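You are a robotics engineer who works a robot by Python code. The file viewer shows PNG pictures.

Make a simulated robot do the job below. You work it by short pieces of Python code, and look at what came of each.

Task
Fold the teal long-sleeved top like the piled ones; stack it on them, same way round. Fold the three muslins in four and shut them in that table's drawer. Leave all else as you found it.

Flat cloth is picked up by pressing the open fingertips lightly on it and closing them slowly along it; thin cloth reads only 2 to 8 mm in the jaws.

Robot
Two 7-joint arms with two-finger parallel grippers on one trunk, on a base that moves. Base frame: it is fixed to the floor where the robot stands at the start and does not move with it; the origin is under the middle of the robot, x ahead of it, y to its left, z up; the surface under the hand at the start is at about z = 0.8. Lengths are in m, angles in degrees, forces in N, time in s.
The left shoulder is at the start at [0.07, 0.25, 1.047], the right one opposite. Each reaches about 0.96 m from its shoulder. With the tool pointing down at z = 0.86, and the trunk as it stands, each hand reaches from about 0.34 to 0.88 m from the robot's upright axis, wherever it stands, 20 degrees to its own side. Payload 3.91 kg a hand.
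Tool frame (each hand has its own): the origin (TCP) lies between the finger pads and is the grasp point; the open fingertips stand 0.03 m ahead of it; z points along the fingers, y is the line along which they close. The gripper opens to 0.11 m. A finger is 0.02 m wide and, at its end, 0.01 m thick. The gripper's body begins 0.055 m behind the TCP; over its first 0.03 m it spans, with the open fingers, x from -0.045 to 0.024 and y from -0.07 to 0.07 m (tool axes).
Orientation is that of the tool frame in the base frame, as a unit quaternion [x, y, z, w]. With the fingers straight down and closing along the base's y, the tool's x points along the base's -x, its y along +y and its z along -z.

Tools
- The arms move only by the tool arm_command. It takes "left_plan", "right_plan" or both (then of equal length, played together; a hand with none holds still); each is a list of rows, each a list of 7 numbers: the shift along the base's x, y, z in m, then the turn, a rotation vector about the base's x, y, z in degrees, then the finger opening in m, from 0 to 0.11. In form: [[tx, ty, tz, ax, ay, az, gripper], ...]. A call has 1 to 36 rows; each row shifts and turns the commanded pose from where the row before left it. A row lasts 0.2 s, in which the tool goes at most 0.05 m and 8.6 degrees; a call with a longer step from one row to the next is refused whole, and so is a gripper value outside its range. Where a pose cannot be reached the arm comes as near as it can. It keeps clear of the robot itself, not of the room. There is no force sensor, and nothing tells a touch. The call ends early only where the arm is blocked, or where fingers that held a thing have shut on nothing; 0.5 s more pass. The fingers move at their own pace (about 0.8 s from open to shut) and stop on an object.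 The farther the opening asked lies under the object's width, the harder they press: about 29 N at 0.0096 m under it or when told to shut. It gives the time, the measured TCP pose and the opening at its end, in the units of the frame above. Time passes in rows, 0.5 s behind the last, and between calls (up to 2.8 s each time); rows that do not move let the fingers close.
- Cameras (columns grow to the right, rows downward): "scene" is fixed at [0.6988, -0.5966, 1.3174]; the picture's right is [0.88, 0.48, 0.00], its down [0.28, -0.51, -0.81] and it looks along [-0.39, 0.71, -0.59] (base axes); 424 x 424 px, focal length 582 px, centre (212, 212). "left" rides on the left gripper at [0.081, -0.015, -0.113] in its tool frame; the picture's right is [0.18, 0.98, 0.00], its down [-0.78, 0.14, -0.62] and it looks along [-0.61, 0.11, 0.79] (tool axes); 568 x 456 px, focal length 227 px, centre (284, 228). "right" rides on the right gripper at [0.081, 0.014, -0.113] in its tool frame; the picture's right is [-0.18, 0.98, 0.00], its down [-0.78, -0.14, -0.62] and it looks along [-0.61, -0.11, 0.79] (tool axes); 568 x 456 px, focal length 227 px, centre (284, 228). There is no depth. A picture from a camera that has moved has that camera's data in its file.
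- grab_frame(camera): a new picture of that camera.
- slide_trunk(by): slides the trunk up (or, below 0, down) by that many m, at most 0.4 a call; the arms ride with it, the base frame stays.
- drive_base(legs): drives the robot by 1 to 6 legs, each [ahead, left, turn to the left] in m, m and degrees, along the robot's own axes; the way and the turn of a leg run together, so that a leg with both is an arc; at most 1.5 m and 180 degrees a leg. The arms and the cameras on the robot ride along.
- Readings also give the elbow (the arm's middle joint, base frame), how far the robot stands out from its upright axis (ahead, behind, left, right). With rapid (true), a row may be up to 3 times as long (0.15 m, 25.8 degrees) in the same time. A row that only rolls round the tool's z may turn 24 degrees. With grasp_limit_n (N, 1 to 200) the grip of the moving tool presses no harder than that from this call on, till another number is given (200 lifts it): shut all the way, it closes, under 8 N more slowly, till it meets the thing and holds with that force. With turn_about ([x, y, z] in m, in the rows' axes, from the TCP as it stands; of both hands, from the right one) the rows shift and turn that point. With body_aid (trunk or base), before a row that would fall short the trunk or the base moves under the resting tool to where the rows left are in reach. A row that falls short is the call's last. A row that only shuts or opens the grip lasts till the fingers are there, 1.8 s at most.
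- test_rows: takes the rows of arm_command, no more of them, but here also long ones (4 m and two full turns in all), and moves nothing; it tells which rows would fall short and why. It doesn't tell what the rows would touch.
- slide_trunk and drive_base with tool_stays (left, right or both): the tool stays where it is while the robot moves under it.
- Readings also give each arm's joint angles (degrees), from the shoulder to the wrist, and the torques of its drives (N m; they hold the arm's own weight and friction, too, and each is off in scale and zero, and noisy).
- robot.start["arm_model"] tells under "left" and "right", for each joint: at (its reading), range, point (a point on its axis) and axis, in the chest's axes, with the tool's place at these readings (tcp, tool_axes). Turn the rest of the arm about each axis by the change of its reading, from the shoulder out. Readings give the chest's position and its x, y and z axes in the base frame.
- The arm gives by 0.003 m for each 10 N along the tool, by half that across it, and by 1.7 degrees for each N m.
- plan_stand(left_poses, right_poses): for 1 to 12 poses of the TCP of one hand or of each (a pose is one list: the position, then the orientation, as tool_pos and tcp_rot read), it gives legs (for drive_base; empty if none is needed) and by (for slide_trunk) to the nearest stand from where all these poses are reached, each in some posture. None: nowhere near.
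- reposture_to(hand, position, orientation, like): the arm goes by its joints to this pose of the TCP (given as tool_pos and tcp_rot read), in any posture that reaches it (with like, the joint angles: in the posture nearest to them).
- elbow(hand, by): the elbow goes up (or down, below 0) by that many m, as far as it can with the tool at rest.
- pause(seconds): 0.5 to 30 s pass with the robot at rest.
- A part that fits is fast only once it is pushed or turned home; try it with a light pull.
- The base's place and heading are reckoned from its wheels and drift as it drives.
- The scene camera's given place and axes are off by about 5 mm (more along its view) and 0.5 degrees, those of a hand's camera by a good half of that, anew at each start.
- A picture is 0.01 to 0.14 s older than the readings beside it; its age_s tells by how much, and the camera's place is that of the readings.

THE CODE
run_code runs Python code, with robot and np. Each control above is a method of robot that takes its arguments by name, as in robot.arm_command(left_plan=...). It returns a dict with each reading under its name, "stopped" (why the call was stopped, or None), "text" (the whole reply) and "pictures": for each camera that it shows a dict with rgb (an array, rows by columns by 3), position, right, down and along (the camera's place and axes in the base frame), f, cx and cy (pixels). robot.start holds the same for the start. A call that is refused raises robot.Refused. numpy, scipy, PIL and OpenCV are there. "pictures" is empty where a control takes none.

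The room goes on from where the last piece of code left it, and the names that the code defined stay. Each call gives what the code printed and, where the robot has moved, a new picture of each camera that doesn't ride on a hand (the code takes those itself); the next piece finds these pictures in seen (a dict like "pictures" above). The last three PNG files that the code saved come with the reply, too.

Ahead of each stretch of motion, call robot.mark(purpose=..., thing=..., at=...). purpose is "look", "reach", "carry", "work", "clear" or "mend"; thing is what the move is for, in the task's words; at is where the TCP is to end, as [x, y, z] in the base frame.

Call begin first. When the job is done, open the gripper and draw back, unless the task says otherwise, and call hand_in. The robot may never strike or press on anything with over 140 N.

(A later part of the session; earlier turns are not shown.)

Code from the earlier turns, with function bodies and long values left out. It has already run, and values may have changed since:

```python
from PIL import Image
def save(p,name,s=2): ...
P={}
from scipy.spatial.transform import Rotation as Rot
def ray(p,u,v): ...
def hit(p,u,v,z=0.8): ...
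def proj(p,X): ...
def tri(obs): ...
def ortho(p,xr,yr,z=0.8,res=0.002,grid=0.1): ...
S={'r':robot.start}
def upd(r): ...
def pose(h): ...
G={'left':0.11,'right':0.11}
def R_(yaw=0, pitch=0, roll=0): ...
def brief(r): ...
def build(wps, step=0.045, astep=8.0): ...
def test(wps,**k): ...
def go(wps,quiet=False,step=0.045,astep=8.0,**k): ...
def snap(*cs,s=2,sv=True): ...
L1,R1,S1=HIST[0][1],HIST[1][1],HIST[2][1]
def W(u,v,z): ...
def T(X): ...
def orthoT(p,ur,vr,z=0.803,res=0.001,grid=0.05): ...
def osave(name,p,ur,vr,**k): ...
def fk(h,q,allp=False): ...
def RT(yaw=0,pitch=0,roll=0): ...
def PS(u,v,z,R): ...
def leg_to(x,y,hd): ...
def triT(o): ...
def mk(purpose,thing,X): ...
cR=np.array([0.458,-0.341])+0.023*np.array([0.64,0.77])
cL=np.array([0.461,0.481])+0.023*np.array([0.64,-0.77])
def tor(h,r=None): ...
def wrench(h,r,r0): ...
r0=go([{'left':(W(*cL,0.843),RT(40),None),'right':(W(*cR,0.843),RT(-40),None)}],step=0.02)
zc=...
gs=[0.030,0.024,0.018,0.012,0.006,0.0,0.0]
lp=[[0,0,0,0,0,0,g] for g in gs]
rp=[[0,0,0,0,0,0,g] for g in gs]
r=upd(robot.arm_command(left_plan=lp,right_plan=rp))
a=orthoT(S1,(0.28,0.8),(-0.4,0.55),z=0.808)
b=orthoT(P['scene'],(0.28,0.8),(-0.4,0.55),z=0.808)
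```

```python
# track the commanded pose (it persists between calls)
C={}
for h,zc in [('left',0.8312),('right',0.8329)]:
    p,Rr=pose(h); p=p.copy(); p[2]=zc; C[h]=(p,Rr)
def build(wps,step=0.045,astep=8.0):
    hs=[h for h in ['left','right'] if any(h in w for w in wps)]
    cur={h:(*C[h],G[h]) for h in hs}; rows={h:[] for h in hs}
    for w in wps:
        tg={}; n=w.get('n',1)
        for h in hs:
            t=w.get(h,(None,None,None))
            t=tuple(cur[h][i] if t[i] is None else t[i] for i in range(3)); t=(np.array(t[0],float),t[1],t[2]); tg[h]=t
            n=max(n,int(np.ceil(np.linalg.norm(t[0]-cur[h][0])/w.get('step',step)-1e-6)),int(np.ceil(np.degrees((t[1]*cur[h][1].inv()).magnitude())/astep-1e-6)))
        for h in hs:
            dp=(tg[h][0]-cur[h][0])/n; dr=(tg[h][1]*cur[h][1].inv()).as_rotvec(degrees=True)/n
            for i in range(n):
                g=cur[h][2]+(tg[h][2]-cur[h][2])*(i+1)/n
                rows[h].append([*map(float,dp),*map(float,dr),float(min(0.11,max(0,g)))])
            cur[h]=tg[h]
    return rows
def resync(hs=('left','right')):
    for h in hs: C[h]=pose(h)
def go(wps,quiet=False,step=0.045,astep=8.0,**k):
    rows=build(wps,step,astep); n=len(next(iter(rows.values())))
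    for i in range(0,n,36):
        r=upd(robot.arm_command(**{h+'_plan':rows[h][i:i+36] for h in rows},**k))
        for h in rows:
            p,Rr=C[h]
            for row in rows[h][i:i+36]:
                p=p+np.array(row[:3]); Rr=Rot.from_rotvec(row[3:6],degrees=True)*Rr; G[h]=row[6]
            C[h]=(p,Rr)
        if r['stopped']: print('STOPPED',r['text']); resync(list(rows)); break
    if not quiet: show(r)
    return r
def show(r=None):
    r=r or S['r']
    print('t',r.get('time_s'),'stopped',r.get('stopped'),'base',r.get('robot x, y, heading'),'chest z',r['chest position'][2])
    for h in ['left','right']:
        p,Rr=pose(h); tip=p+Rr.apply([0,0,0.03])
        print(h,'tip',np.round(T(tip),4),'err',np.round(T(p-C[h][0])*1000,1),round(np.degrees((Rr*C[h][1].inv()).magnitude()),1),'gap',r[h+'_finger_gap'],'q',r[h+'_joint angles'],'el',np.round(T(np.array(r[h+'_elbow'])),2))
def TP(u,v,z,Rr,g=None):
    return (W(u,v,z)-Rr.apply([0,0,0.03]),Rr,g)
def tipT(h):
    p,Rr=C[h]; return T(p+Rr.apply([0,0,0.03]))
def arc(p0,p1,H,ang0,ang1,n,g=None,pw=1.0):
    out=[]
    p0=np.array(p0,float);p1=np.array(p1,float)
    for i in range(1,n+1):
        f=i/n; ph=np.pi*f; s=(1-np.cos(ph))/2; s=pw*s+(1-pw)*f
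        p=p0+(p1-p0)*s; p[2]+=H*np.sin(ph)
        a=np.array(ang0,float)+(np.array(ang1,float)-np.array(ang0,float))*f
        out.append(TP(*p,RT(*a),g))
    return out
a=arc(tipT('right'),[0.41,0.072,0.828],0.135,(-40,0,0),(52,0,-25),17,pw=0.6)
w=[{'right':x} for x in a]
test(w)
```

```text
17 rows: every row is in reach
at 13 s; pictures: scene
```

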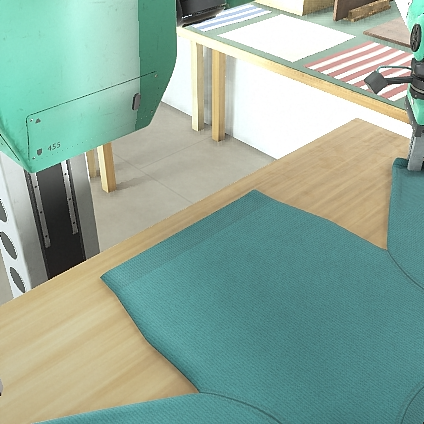

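```python
mk('work','right sleeve of the teal top',a[-1][0])
r=go(w)
snap('right','scene')
osave('a.png',P['scene'],(0.28,0.8),(-0.4,0.55),z=0.812)
```

```text
t 17.0 stopped None base [0.0302, 0.0575, -17.7] chest z 1.0464
left tip [0.4772 0.4623 0.8028] err [0.2 0.2 1.6] 0.0 gap 0.004 q [113.8, 74.3, -120.7, 119.9, 91.2, -80.0, 83.7] el [0.19 0.7  1.09]
right tip [0.4101 0.0725 0.8281] err [-0.   0.4  0.1] 0.4 gap 0.004 q [113.6, 2.2, -110.2, 123.3, -90.7, 84.4, -113.7] el [ 0.45 -0.18  1.2 ]
hist 12 .. 13
at 17 s; pictures: scene, right.png, scene.png, a.png
```

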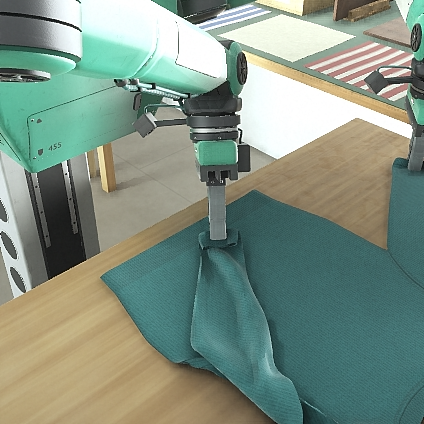

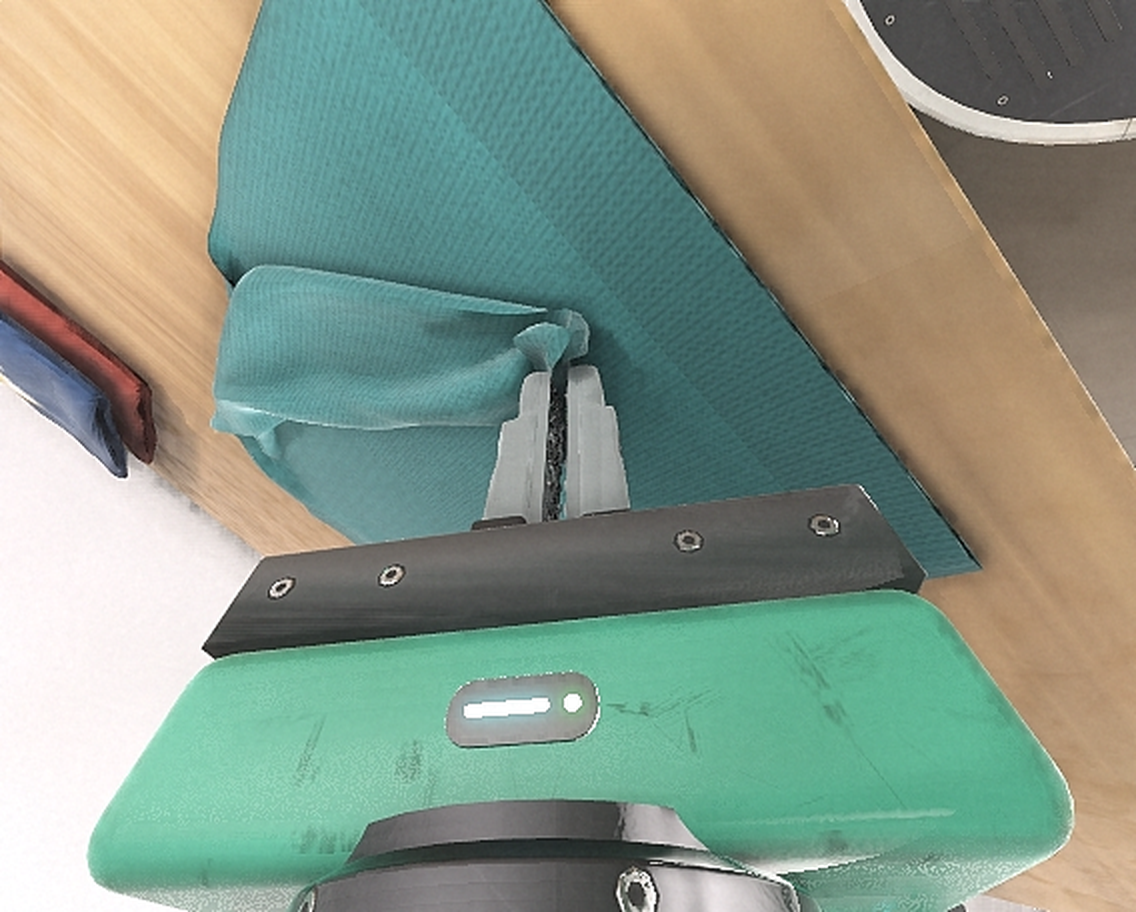

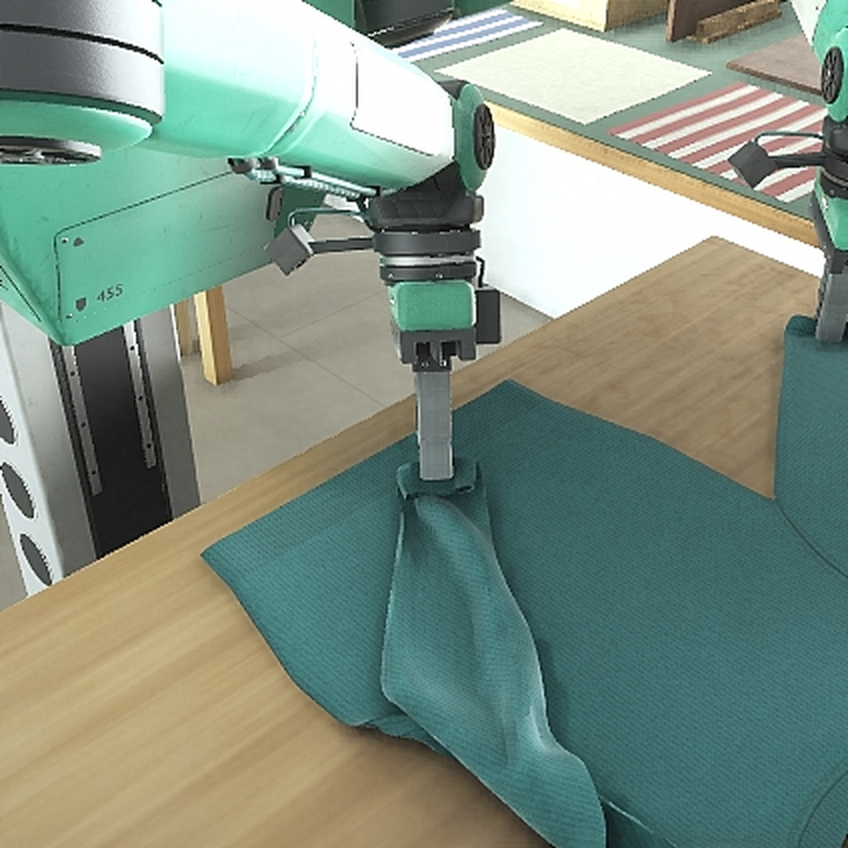

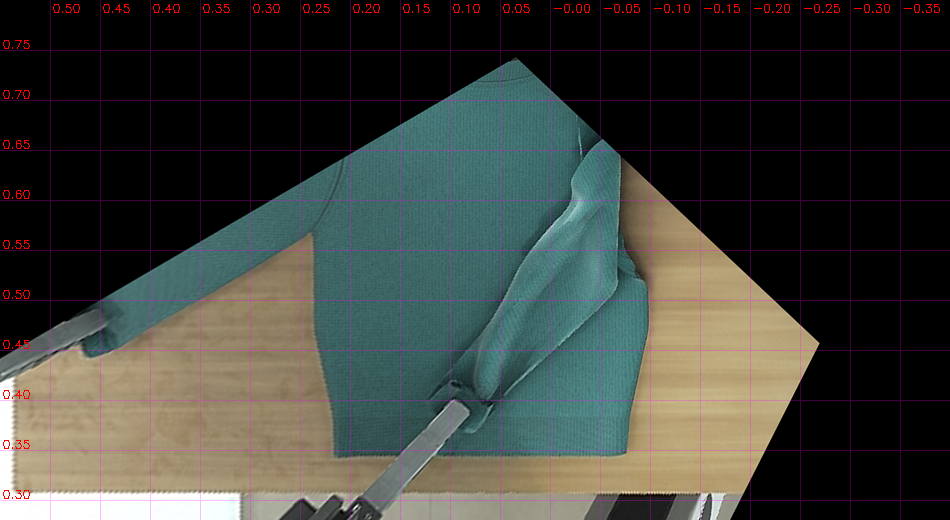

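```python
w=[{'right':TP(0.405,0.075,0.820,RT(52,0,-25),0.0)},{'right':(None,None,0.03),'n':3},{'right':TP(0.40,0.078,0.87,RT(48,0,-18),0.036),'step':0.025},{'right':TP(0.52,-0.10,1.02,RT(0,0,0),0.05)}]
test(w)
mk('clear','right sleeve of the teal top',w[-1]['right'][0])
r=go(w)
snap('right','scene')
osave('a.png',P['right'],(0.28,0.85),(-0.4,0.55),z=0.812)
```

```text
14 rows: every row is in reach
t 21.0 stopped None base [0.0302, 0.0575, -17.7] chest z 1.0467
left tip [0.4772 0.4623 0.8029] err [0.2 0.2 1.7] 0.0 gap 0.004 q [113.7, 74.4, -120.7, 119.9, 91.1, -79.9, 83.6] el [0.19 0.7  1.09]
right tip [ 0.5203 -0.0996  1.0194] err [ 0.3  0.3 -0.6] 0.1 gap 0.0503 q [122.9, 41.0, -101.3, 108.4, -63.5, 92.5, -114.0] el [ 0.35 -0.43  1.22]
hist 14 .. 15
at 21 s; pictures: scene, right.png, scene.png, a.png
```

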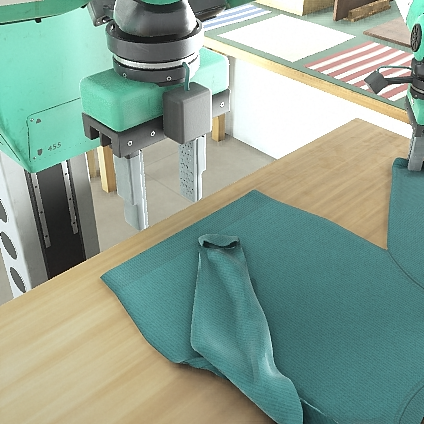

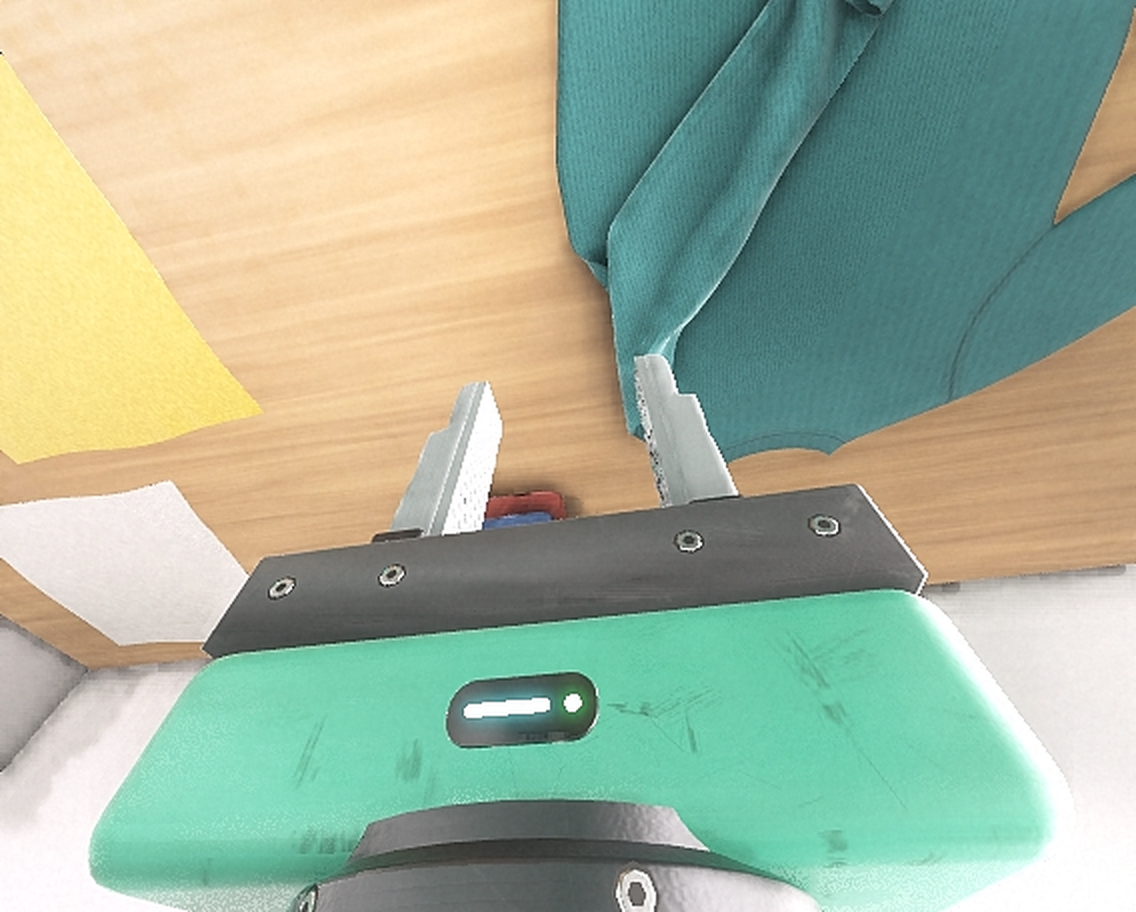

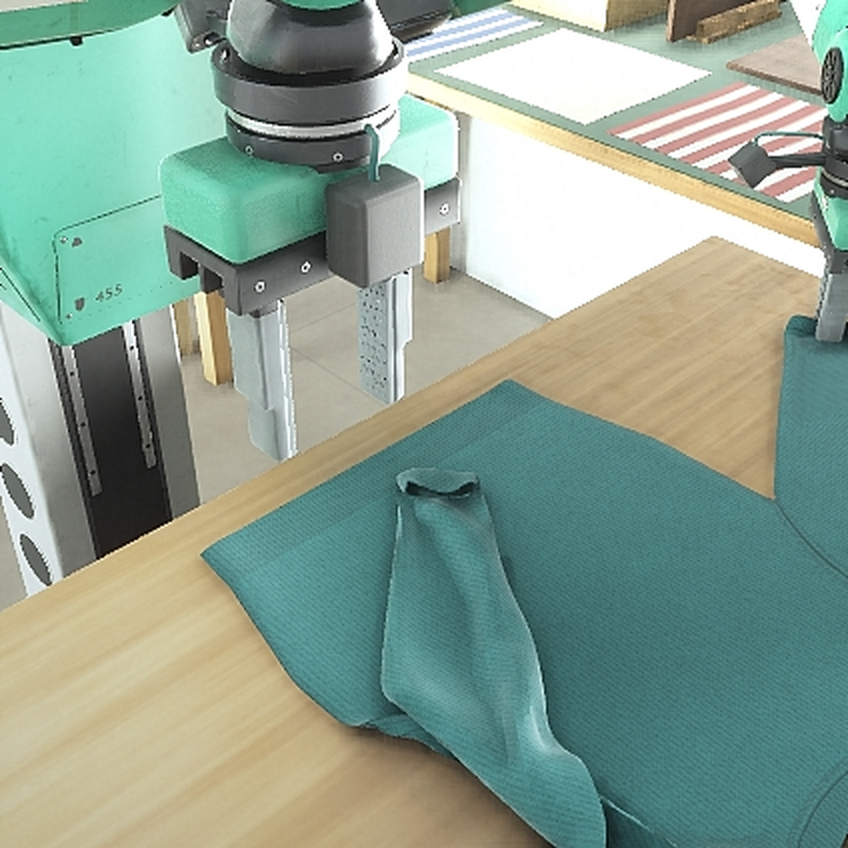

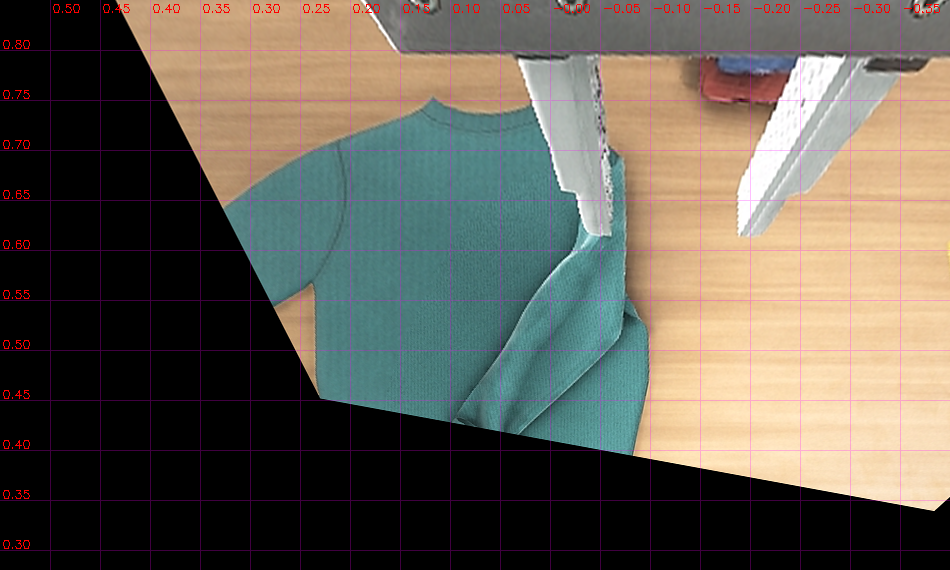

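```python
a=arc(tipT('left'),[0.436,0.045,0.836],0.19,(40,0,0),(-46,0,28),22,pw=1.0)
w=[{'left':x} for x in a]
# the right hand waits farther right and ahead, over the right shoulder side
p0=tipT('right'); p1=np.array([0.58,-0.19,1.0])
for i in range(len(w)):
    f=min(1,(i+1)/10); w[i]['right']=TP(*(p0+(p1-p0)*f),RT(0),None)
test(w)
mk('work','left sleeve of the teal top',a[-1][0])
r=go(w)
snap('left','right','scene')
```

```text
22 rows: every row is in reach
t 26.6 stopped None base [0.0302, 0.0575, -17.7] chest z 1.0466
left tip [0.4364 0.0449 0.8358] err [ 0.6 -0.1 -0.2] 0.5 gap 0.0038 q [115.1, -1.6, -111.4, 116.0, 93.0, -85.8, 66.6] el [0.44 0.29 1.21]
right tip [ 0.5799 -0.19    0.9989] err [-0.1 -0.1 -1.1] 0.1 gap 0.0503 q [119.9, 47.7, -104.1, 100.5, -69.2, 94.6, -128.4] el [ 0.33 -0.47  1.18]
hist 16 .. 18
at 27 s; pictures: scene, left.png, right.png, scene.png
```

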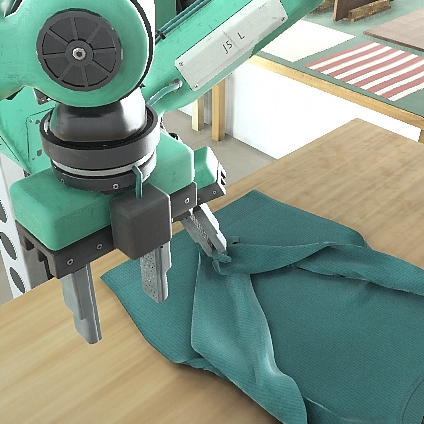

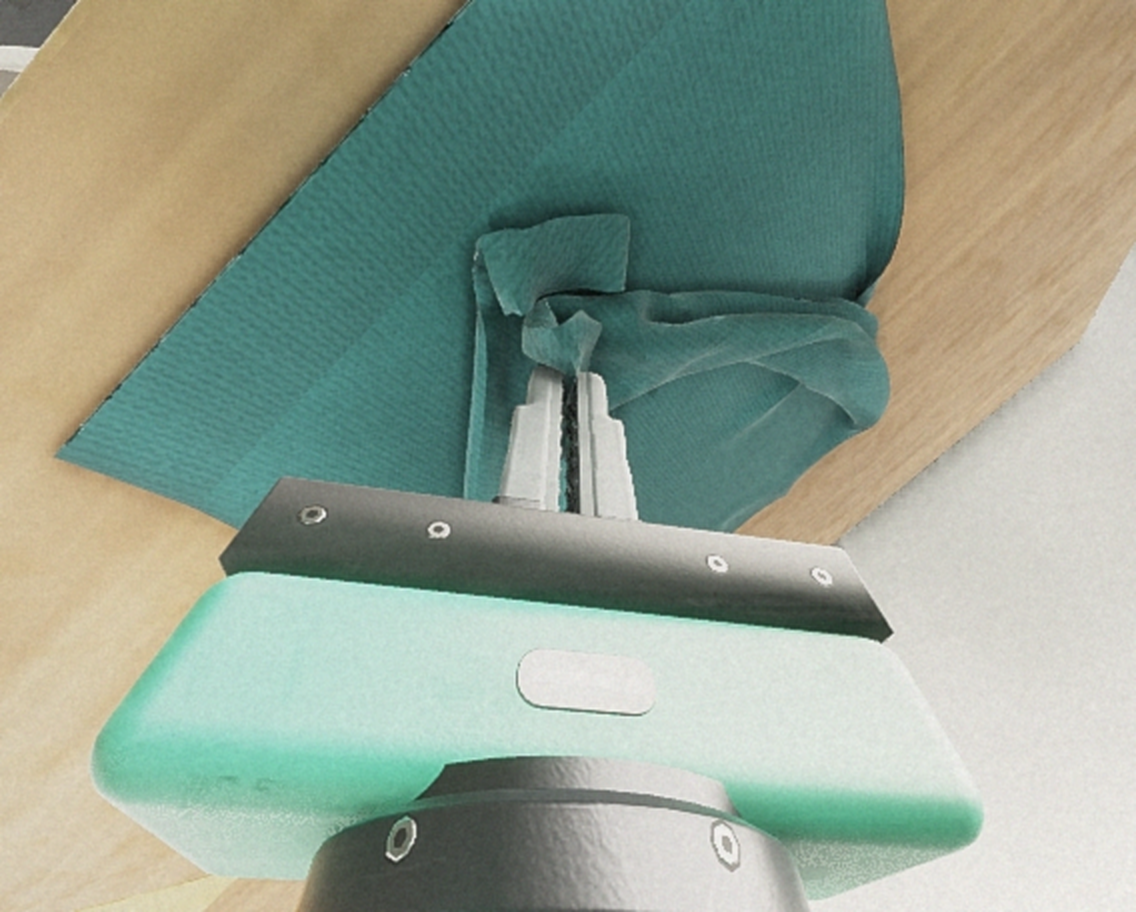

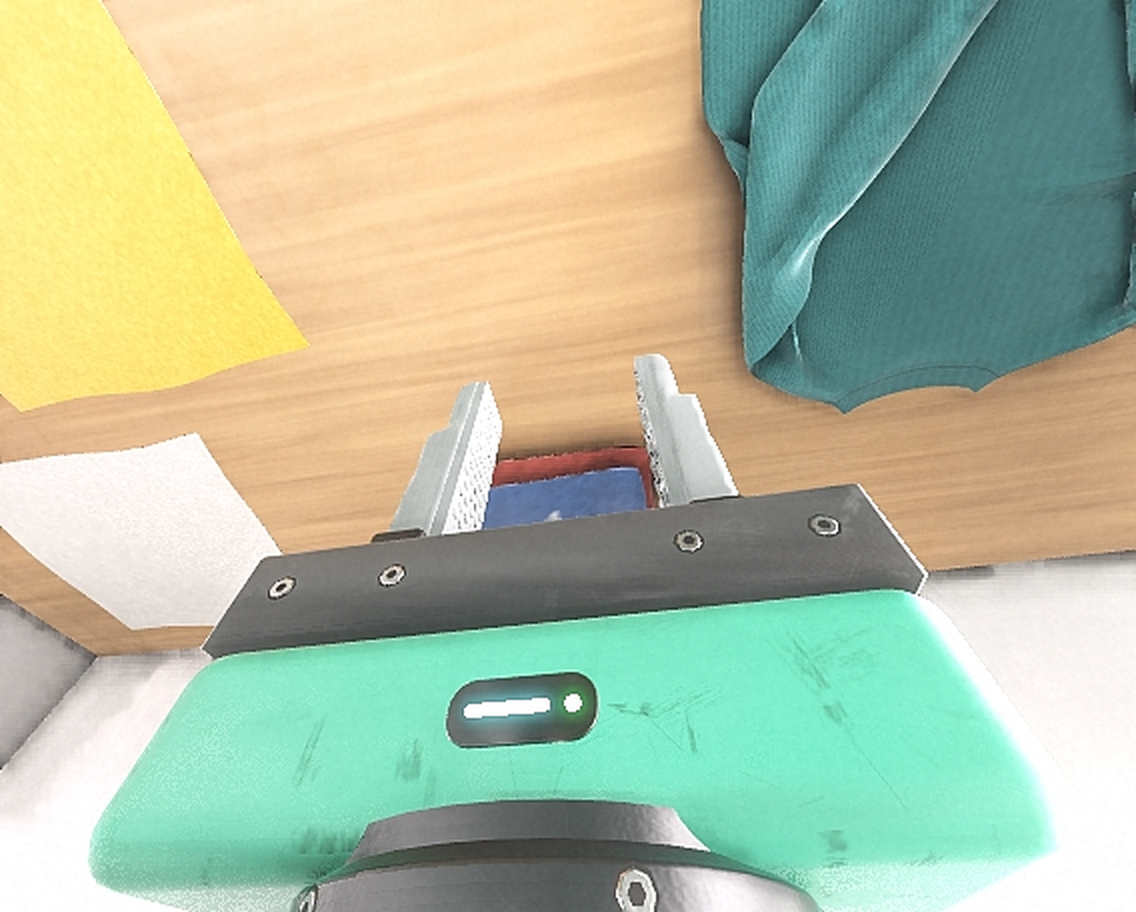

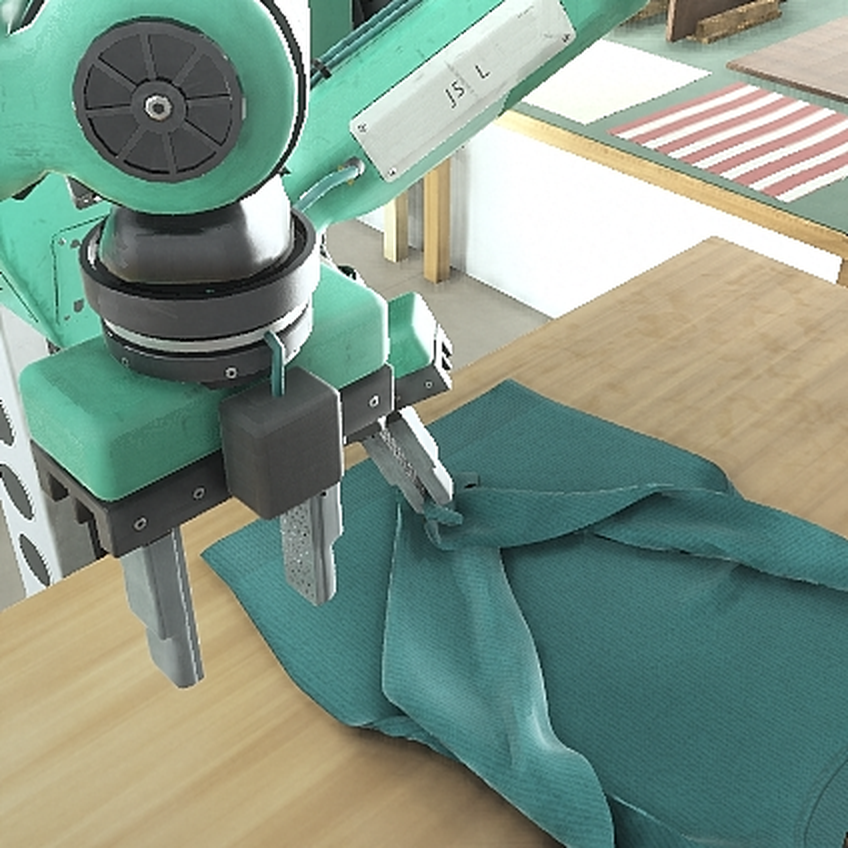

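```python
w=[{'left':TP(0.432,0.042,0.826,RT(-46,0,28),0.0)},{'left':(None,None,0.03),'n':3},{'left':TP(0.425,0.035,0.875,RT(-42,0,20),0.036),'step':0.025},{'left':TP(0.40,0.06,1.04,RT(0,0,0),0.05)}]
test(w)
mk('clear','left sleeve of the teal top',w[-1]['left'][0])
r=go(w)
snap('left','scene')
osave('a.png',P['left'],(0.28,0.85),(-0.25,0.4),z=0.815,res=0.0006)
```

```text
13 rows: every row is in reach
t 30.1 stopped None base [0.0302, 0.0575, -17.7] chest z 1.0466
left tip [0.3999 0.0601 1.0401] err [-0.   0.1  0.1] 0.3 gap 0.0498 q [126.3, 19.4, -92.2, 112.9, 125.4, -86.3, 91.6] el [0.39 0.43 1.27]
right tip [ 0.5795 -0.1901  0.999 ] err [-0.5 -0.1 -1. ] 0.1 gap 0.0503 q [119.9, 47.7, -104.1, 100.5, -69.2, 94.6, -128.4] el [ 0.33 -0.47  1.18]
hist 19 .. 20
at 30 s; pictures: scene, left.png, scene.png, a.png
```

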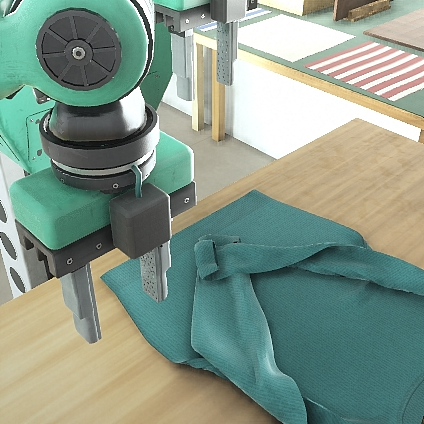

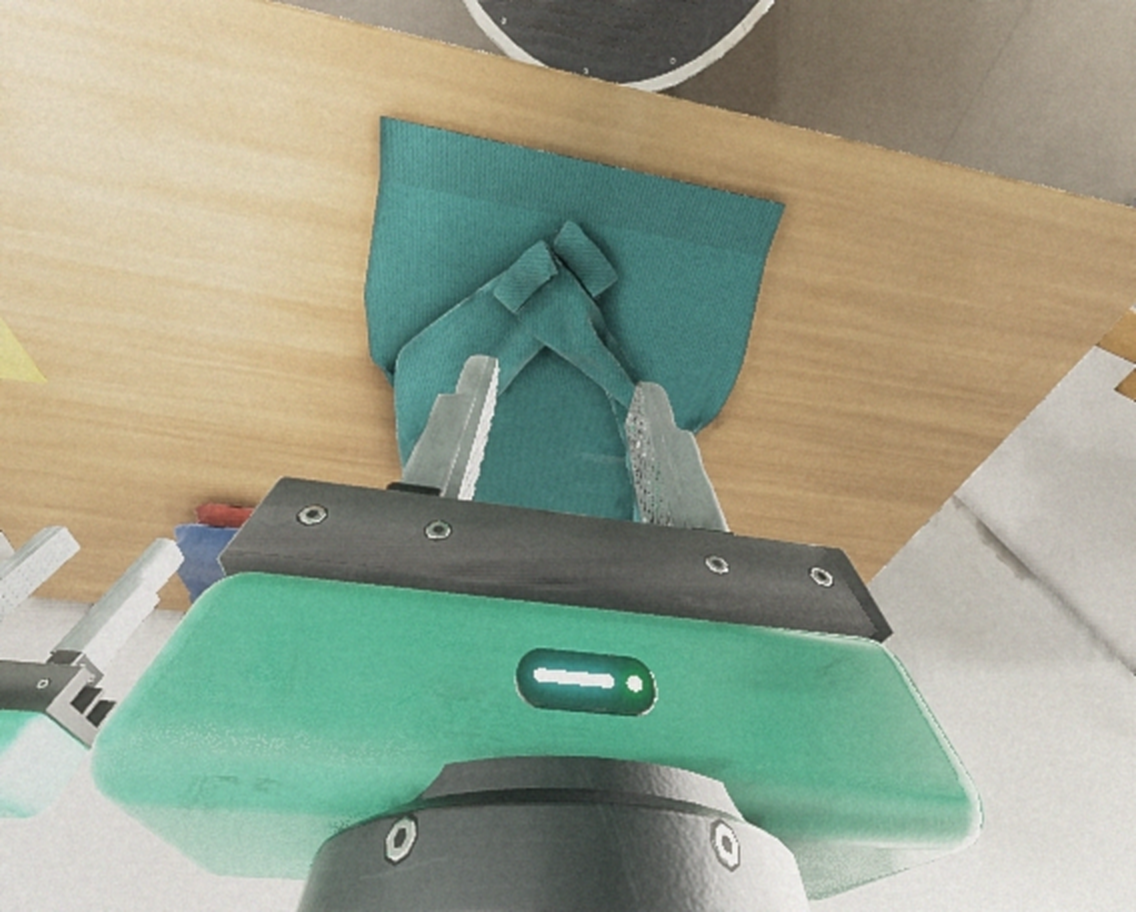

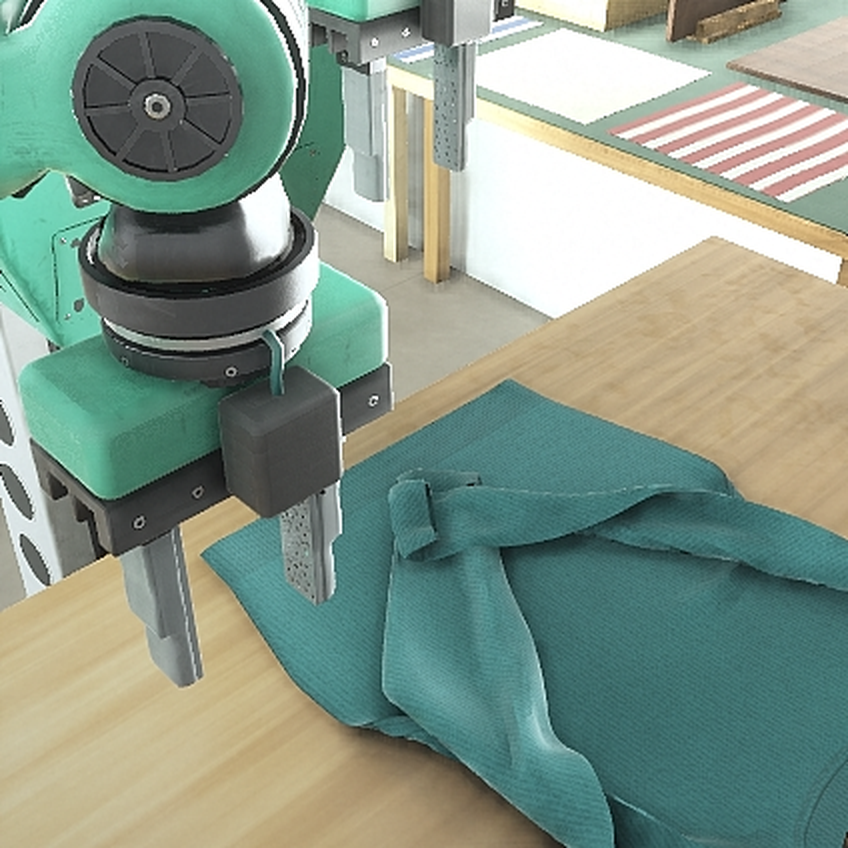

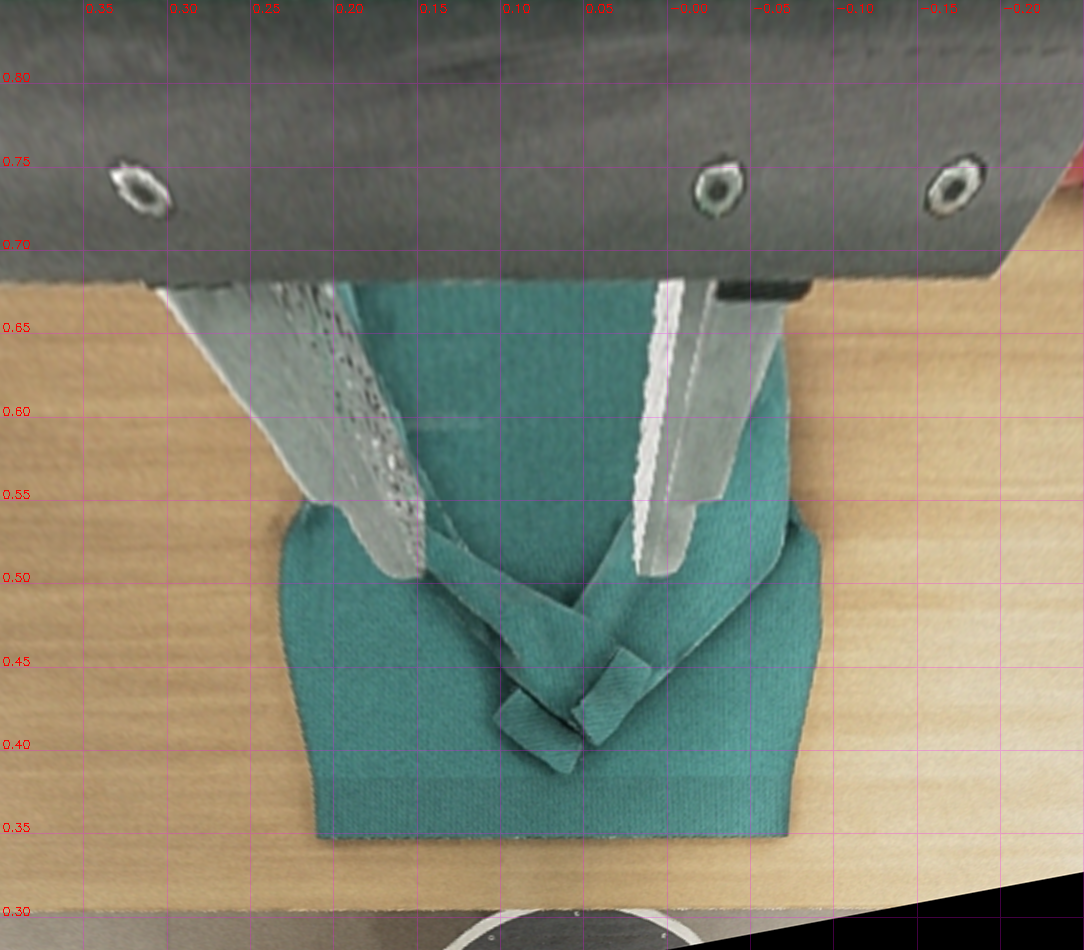

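```python
w=[{'left':TP(0.38,-0.066,0.865,RT(0),0.028),'right':TP(0.665,-0.066,0.885,RT(0),0.04)}]
test(w)
mk('reach','right side of the teal top',w[-1]['left'][0])
r=go(w)
snap('left','right')
osave('a.png',P['right'],(0.5,0.85),(-0.25,0.25),z=0.815,res=0.0005)
```

```text
5 rows: every row is in reach
t 32.2 stopped None base [0.0302, 0.0575, -17.7] chest z 1.0463
left tip [ 0.38   -0.0663  0.8647] err [ 0.2 -0.2 -0.3] 0.4 gap 0.0279 q [114.6, -2.8, -103.3, 108.2, 110.2, -69.4, 104.0] el [0.44 0.28 1.21]
right tip [ 0.6648 -0.0663  0.8844] err [-0.2 -0.2 -0.6] 0.3 gap 0.0405 q [106.5, 28.1, -105.9, 85.2, -75.1, 83.6, -125.2] el [ 0.43 -0.35  1.14]
hist 21 .. 22
at 32 s; pictures: scene, left.png, right.png, a.png
```

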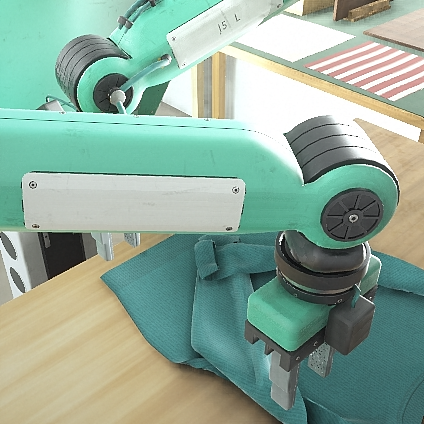

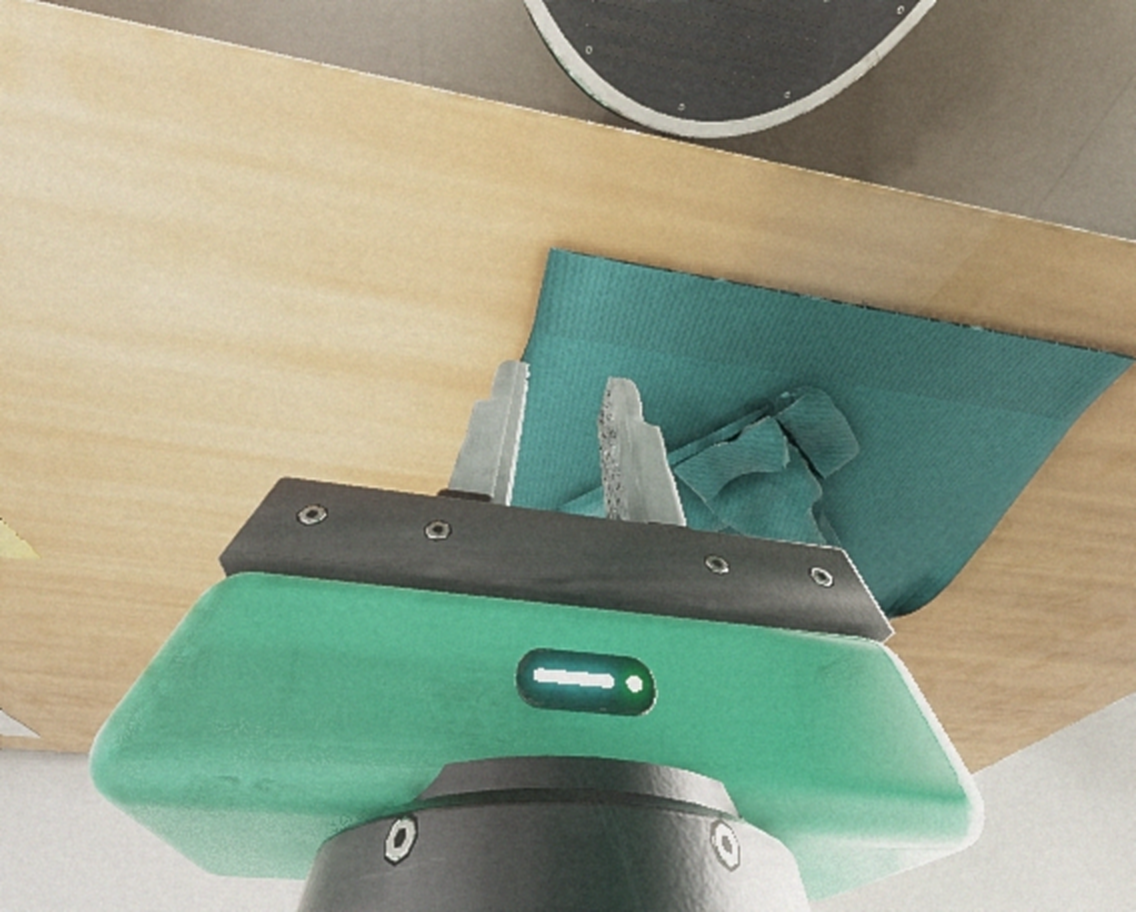

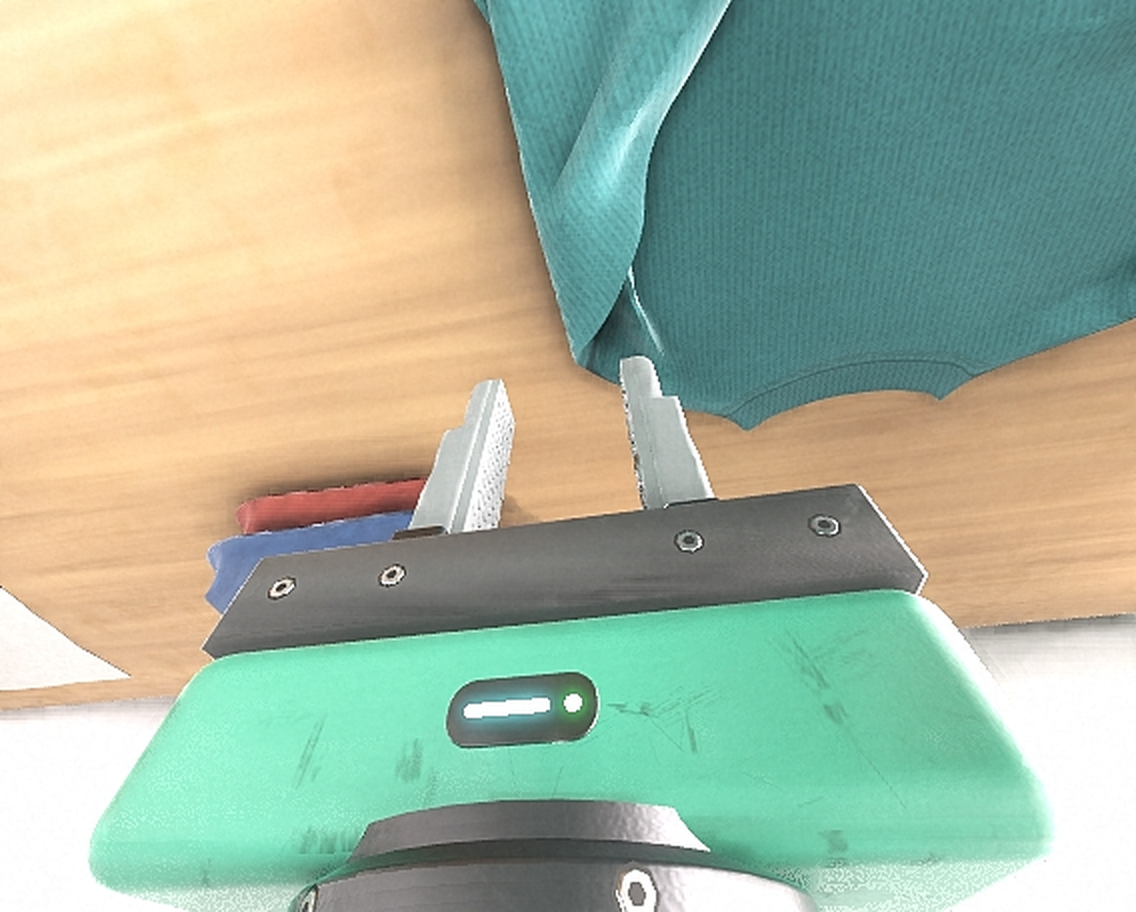

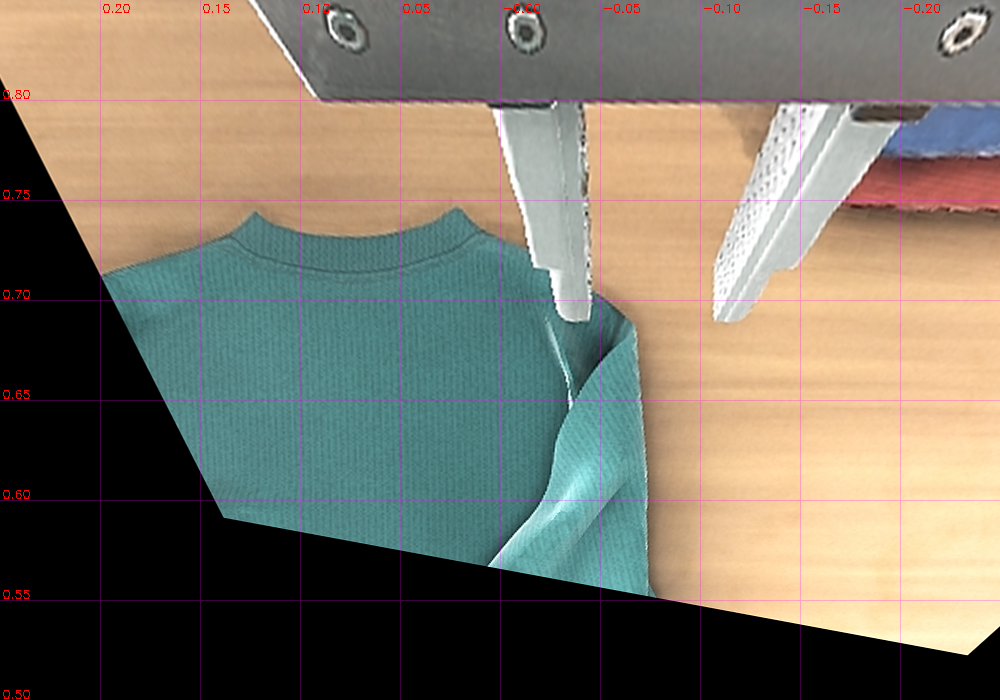

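```python
def settle(hs,target=0.002,maxit=3,stepmax=0.004,verbose=True):
    # lower/raise until the arm's give shows a light press
    for it in range(maxit):
        wp={}
        for h in hs:
            e=pose(h)[0][2]-C[h][0][2]
            if e<0.0009: wp[h]=(C[h][0]-np.array([0,0,min(stepmax,target+0.001)]),None,None)
            elif e>target+0.0025: wp[h]=(C[h][0]+np.array([0,0,e-target]),None,None)
        if not wp: break
        go([wp],quiet=True)
    if verbose: show()
w=[{'left':TP(0.378,-0.066,0.815,RT(0),0.028),'right':TP(0.655,-0.063,0.825,RT(0,0,10),0.034),'step':0.025},
   {'left':TP(0.378,-0.066,0.802,RT(0),0.028),'right':TP(0.655,-0.063,0.808,RT(0,0,10),0.034),'n':2}]
r=go(w)
settle(['left','right'])
snap('left','right')
```

```text
t 33.5 stopped None base [0.0302, 0.0575, -17.7] chest z 1.0466
left tip [ 0.3785 -0.0663  0.8033] err [ 0.6 -0.2  1.3] 0.3 gap 0.0279 q [110.6, -5.2, -109.2, 108.5, 104.3, -64.3, 106.6] el [0.45 0.26 1.18]
right tip [ 0.6543 -0.0637  0.8091] err [-0.7 -0.6  1.2] 0.3 gap 0.0333 q [98.9, 33.3, -105.8, 89.5, -76.6, 71.2, -126.7] el [ 0.42 -0.39  1.09]
t 33.5 stopped None base [0.0302, 0.0575, -17.7] chest z 1.0466
left tip [ 0.3785 -0.0663  0.8033] err [ 0.6 -0.2  1.3] 0.3 gap 0.0279 q [110.6, -5.2, -109.2, 108.5, 104.3, -64.3, 106.6] el [0.45 0.26 1.18]
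right tip [ 0.6543 -0.0637  0.8091] err [-0.7 -0.6  1.2] 0.3 gap 0.0333 q [98.9, 33.3, -105.8, 89.5, -76.6, 71.2, -126.7] el [ 0.42 -0.39  1.09]
hist 23 .. 24
at 35 s; pictures: scene, left.png, right.png
```

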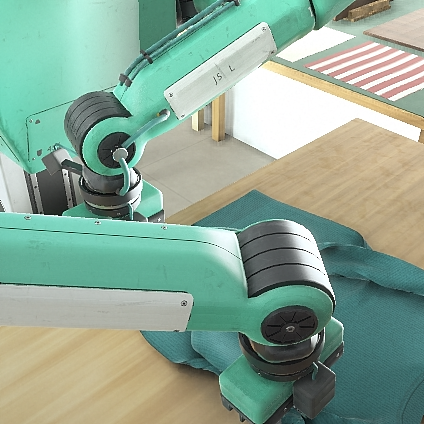

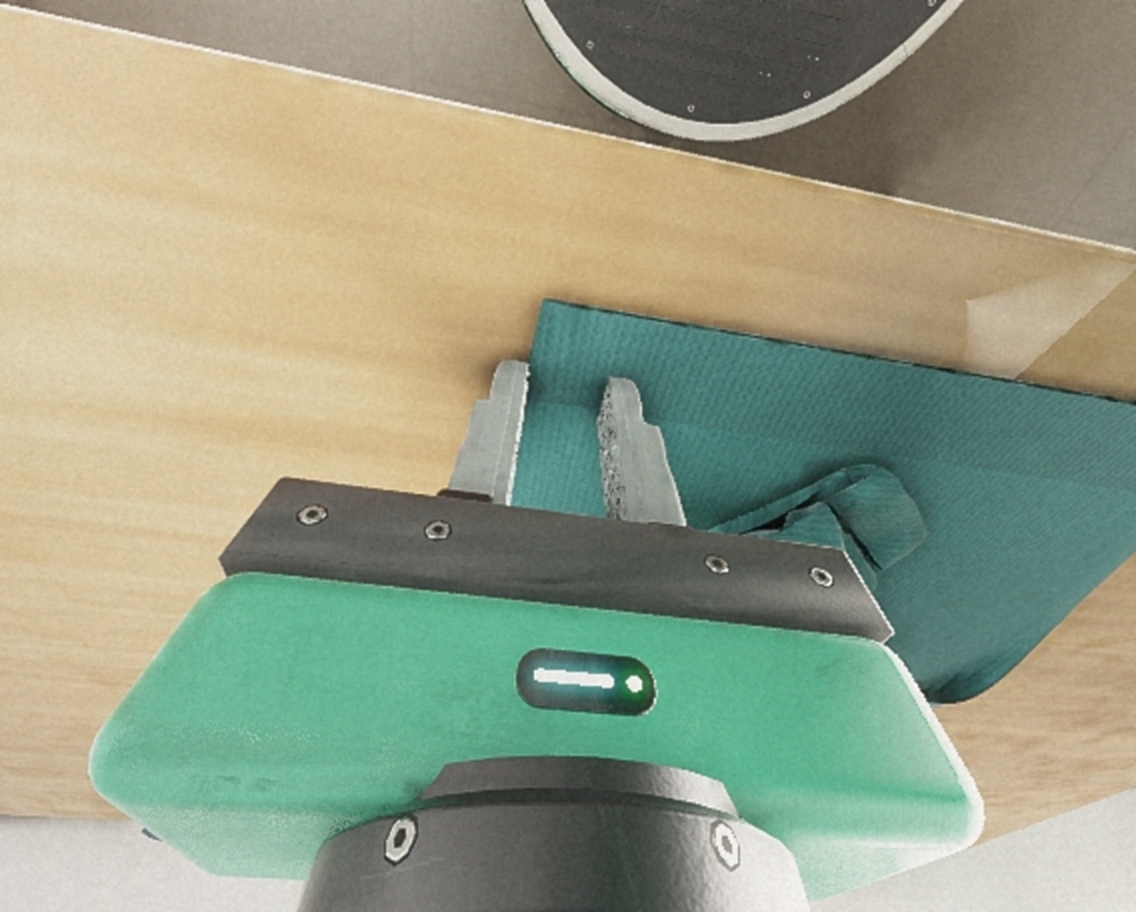

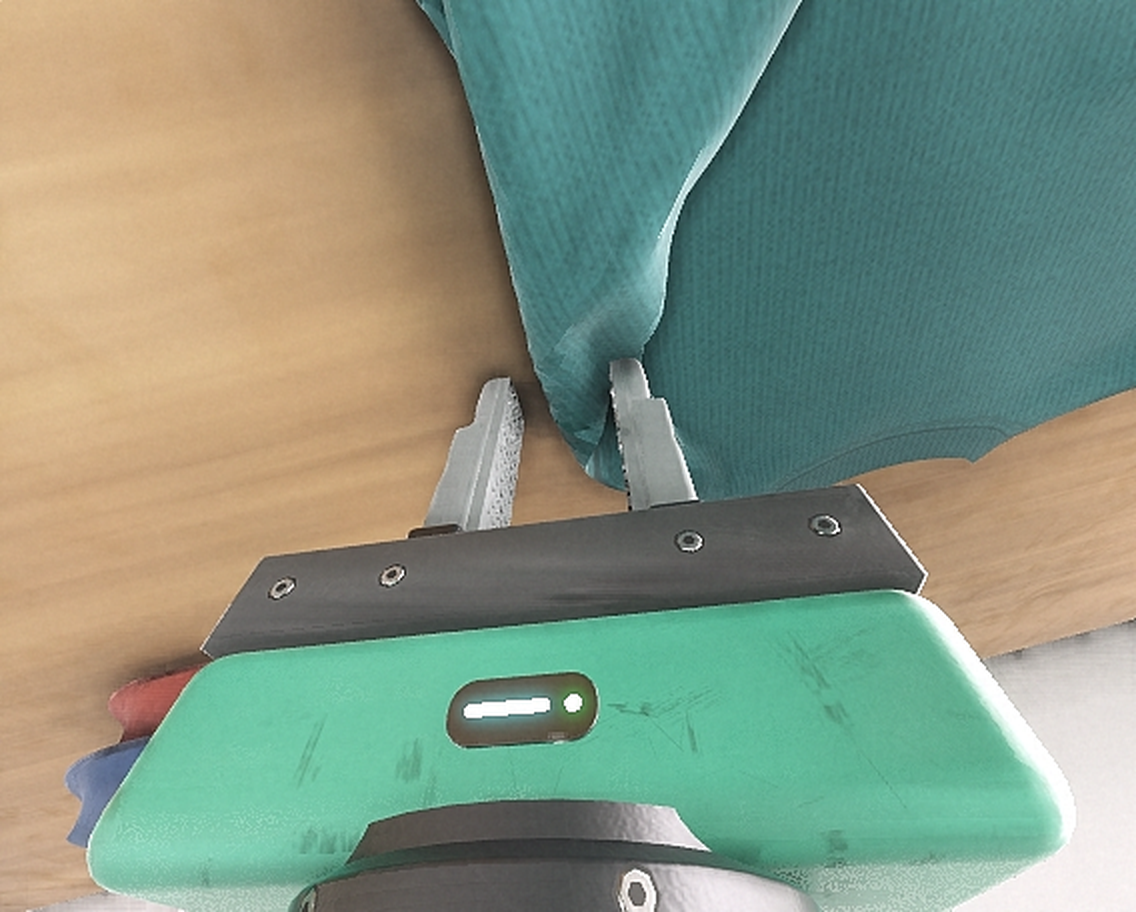

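```python
def pinch(sh,rows=6):
    # sh: {hand: shift vector in table axes during closing}
    wp={h:(C[h][0]+W(*d),None,0.0) for h,d in sh.items()}; wp['n']=rows
    hold={h:(None,None,0.0) for h in sh}
    return go([wp,hold])
mk('work','right side of the teal top',C['left'][0])
r=pinch({'left':(0,0.011,0),'right':(0,0.010,0)},rows=6)
snap('left','right')
```

```text
t 36.1 stopped None base [0.0302, 0.0575, -17.7] chest z 1.0464
left tip [ 0.3781 -0.0564  0.8033] err [ 0.1 -1.3  1.3] 0.2 gap 0.0059 q [110.9, -3.9, -109.5, 110.2, 103.7, -63.9, 107.0] el [0.45 0.27 1.18]
right tip [ 0.6545 -0.054   0.8078] err [-0.4 -0.9 -0.1] 0.4 gap 0.004 q [98.7, 32.1, -105.7, 88.9, -76.5, 71.2, -125.8] el [ 0.43 -0.38  1.09]
hist 25 .. 26
at 36 s; pictures: scene, left.png, right.png
```

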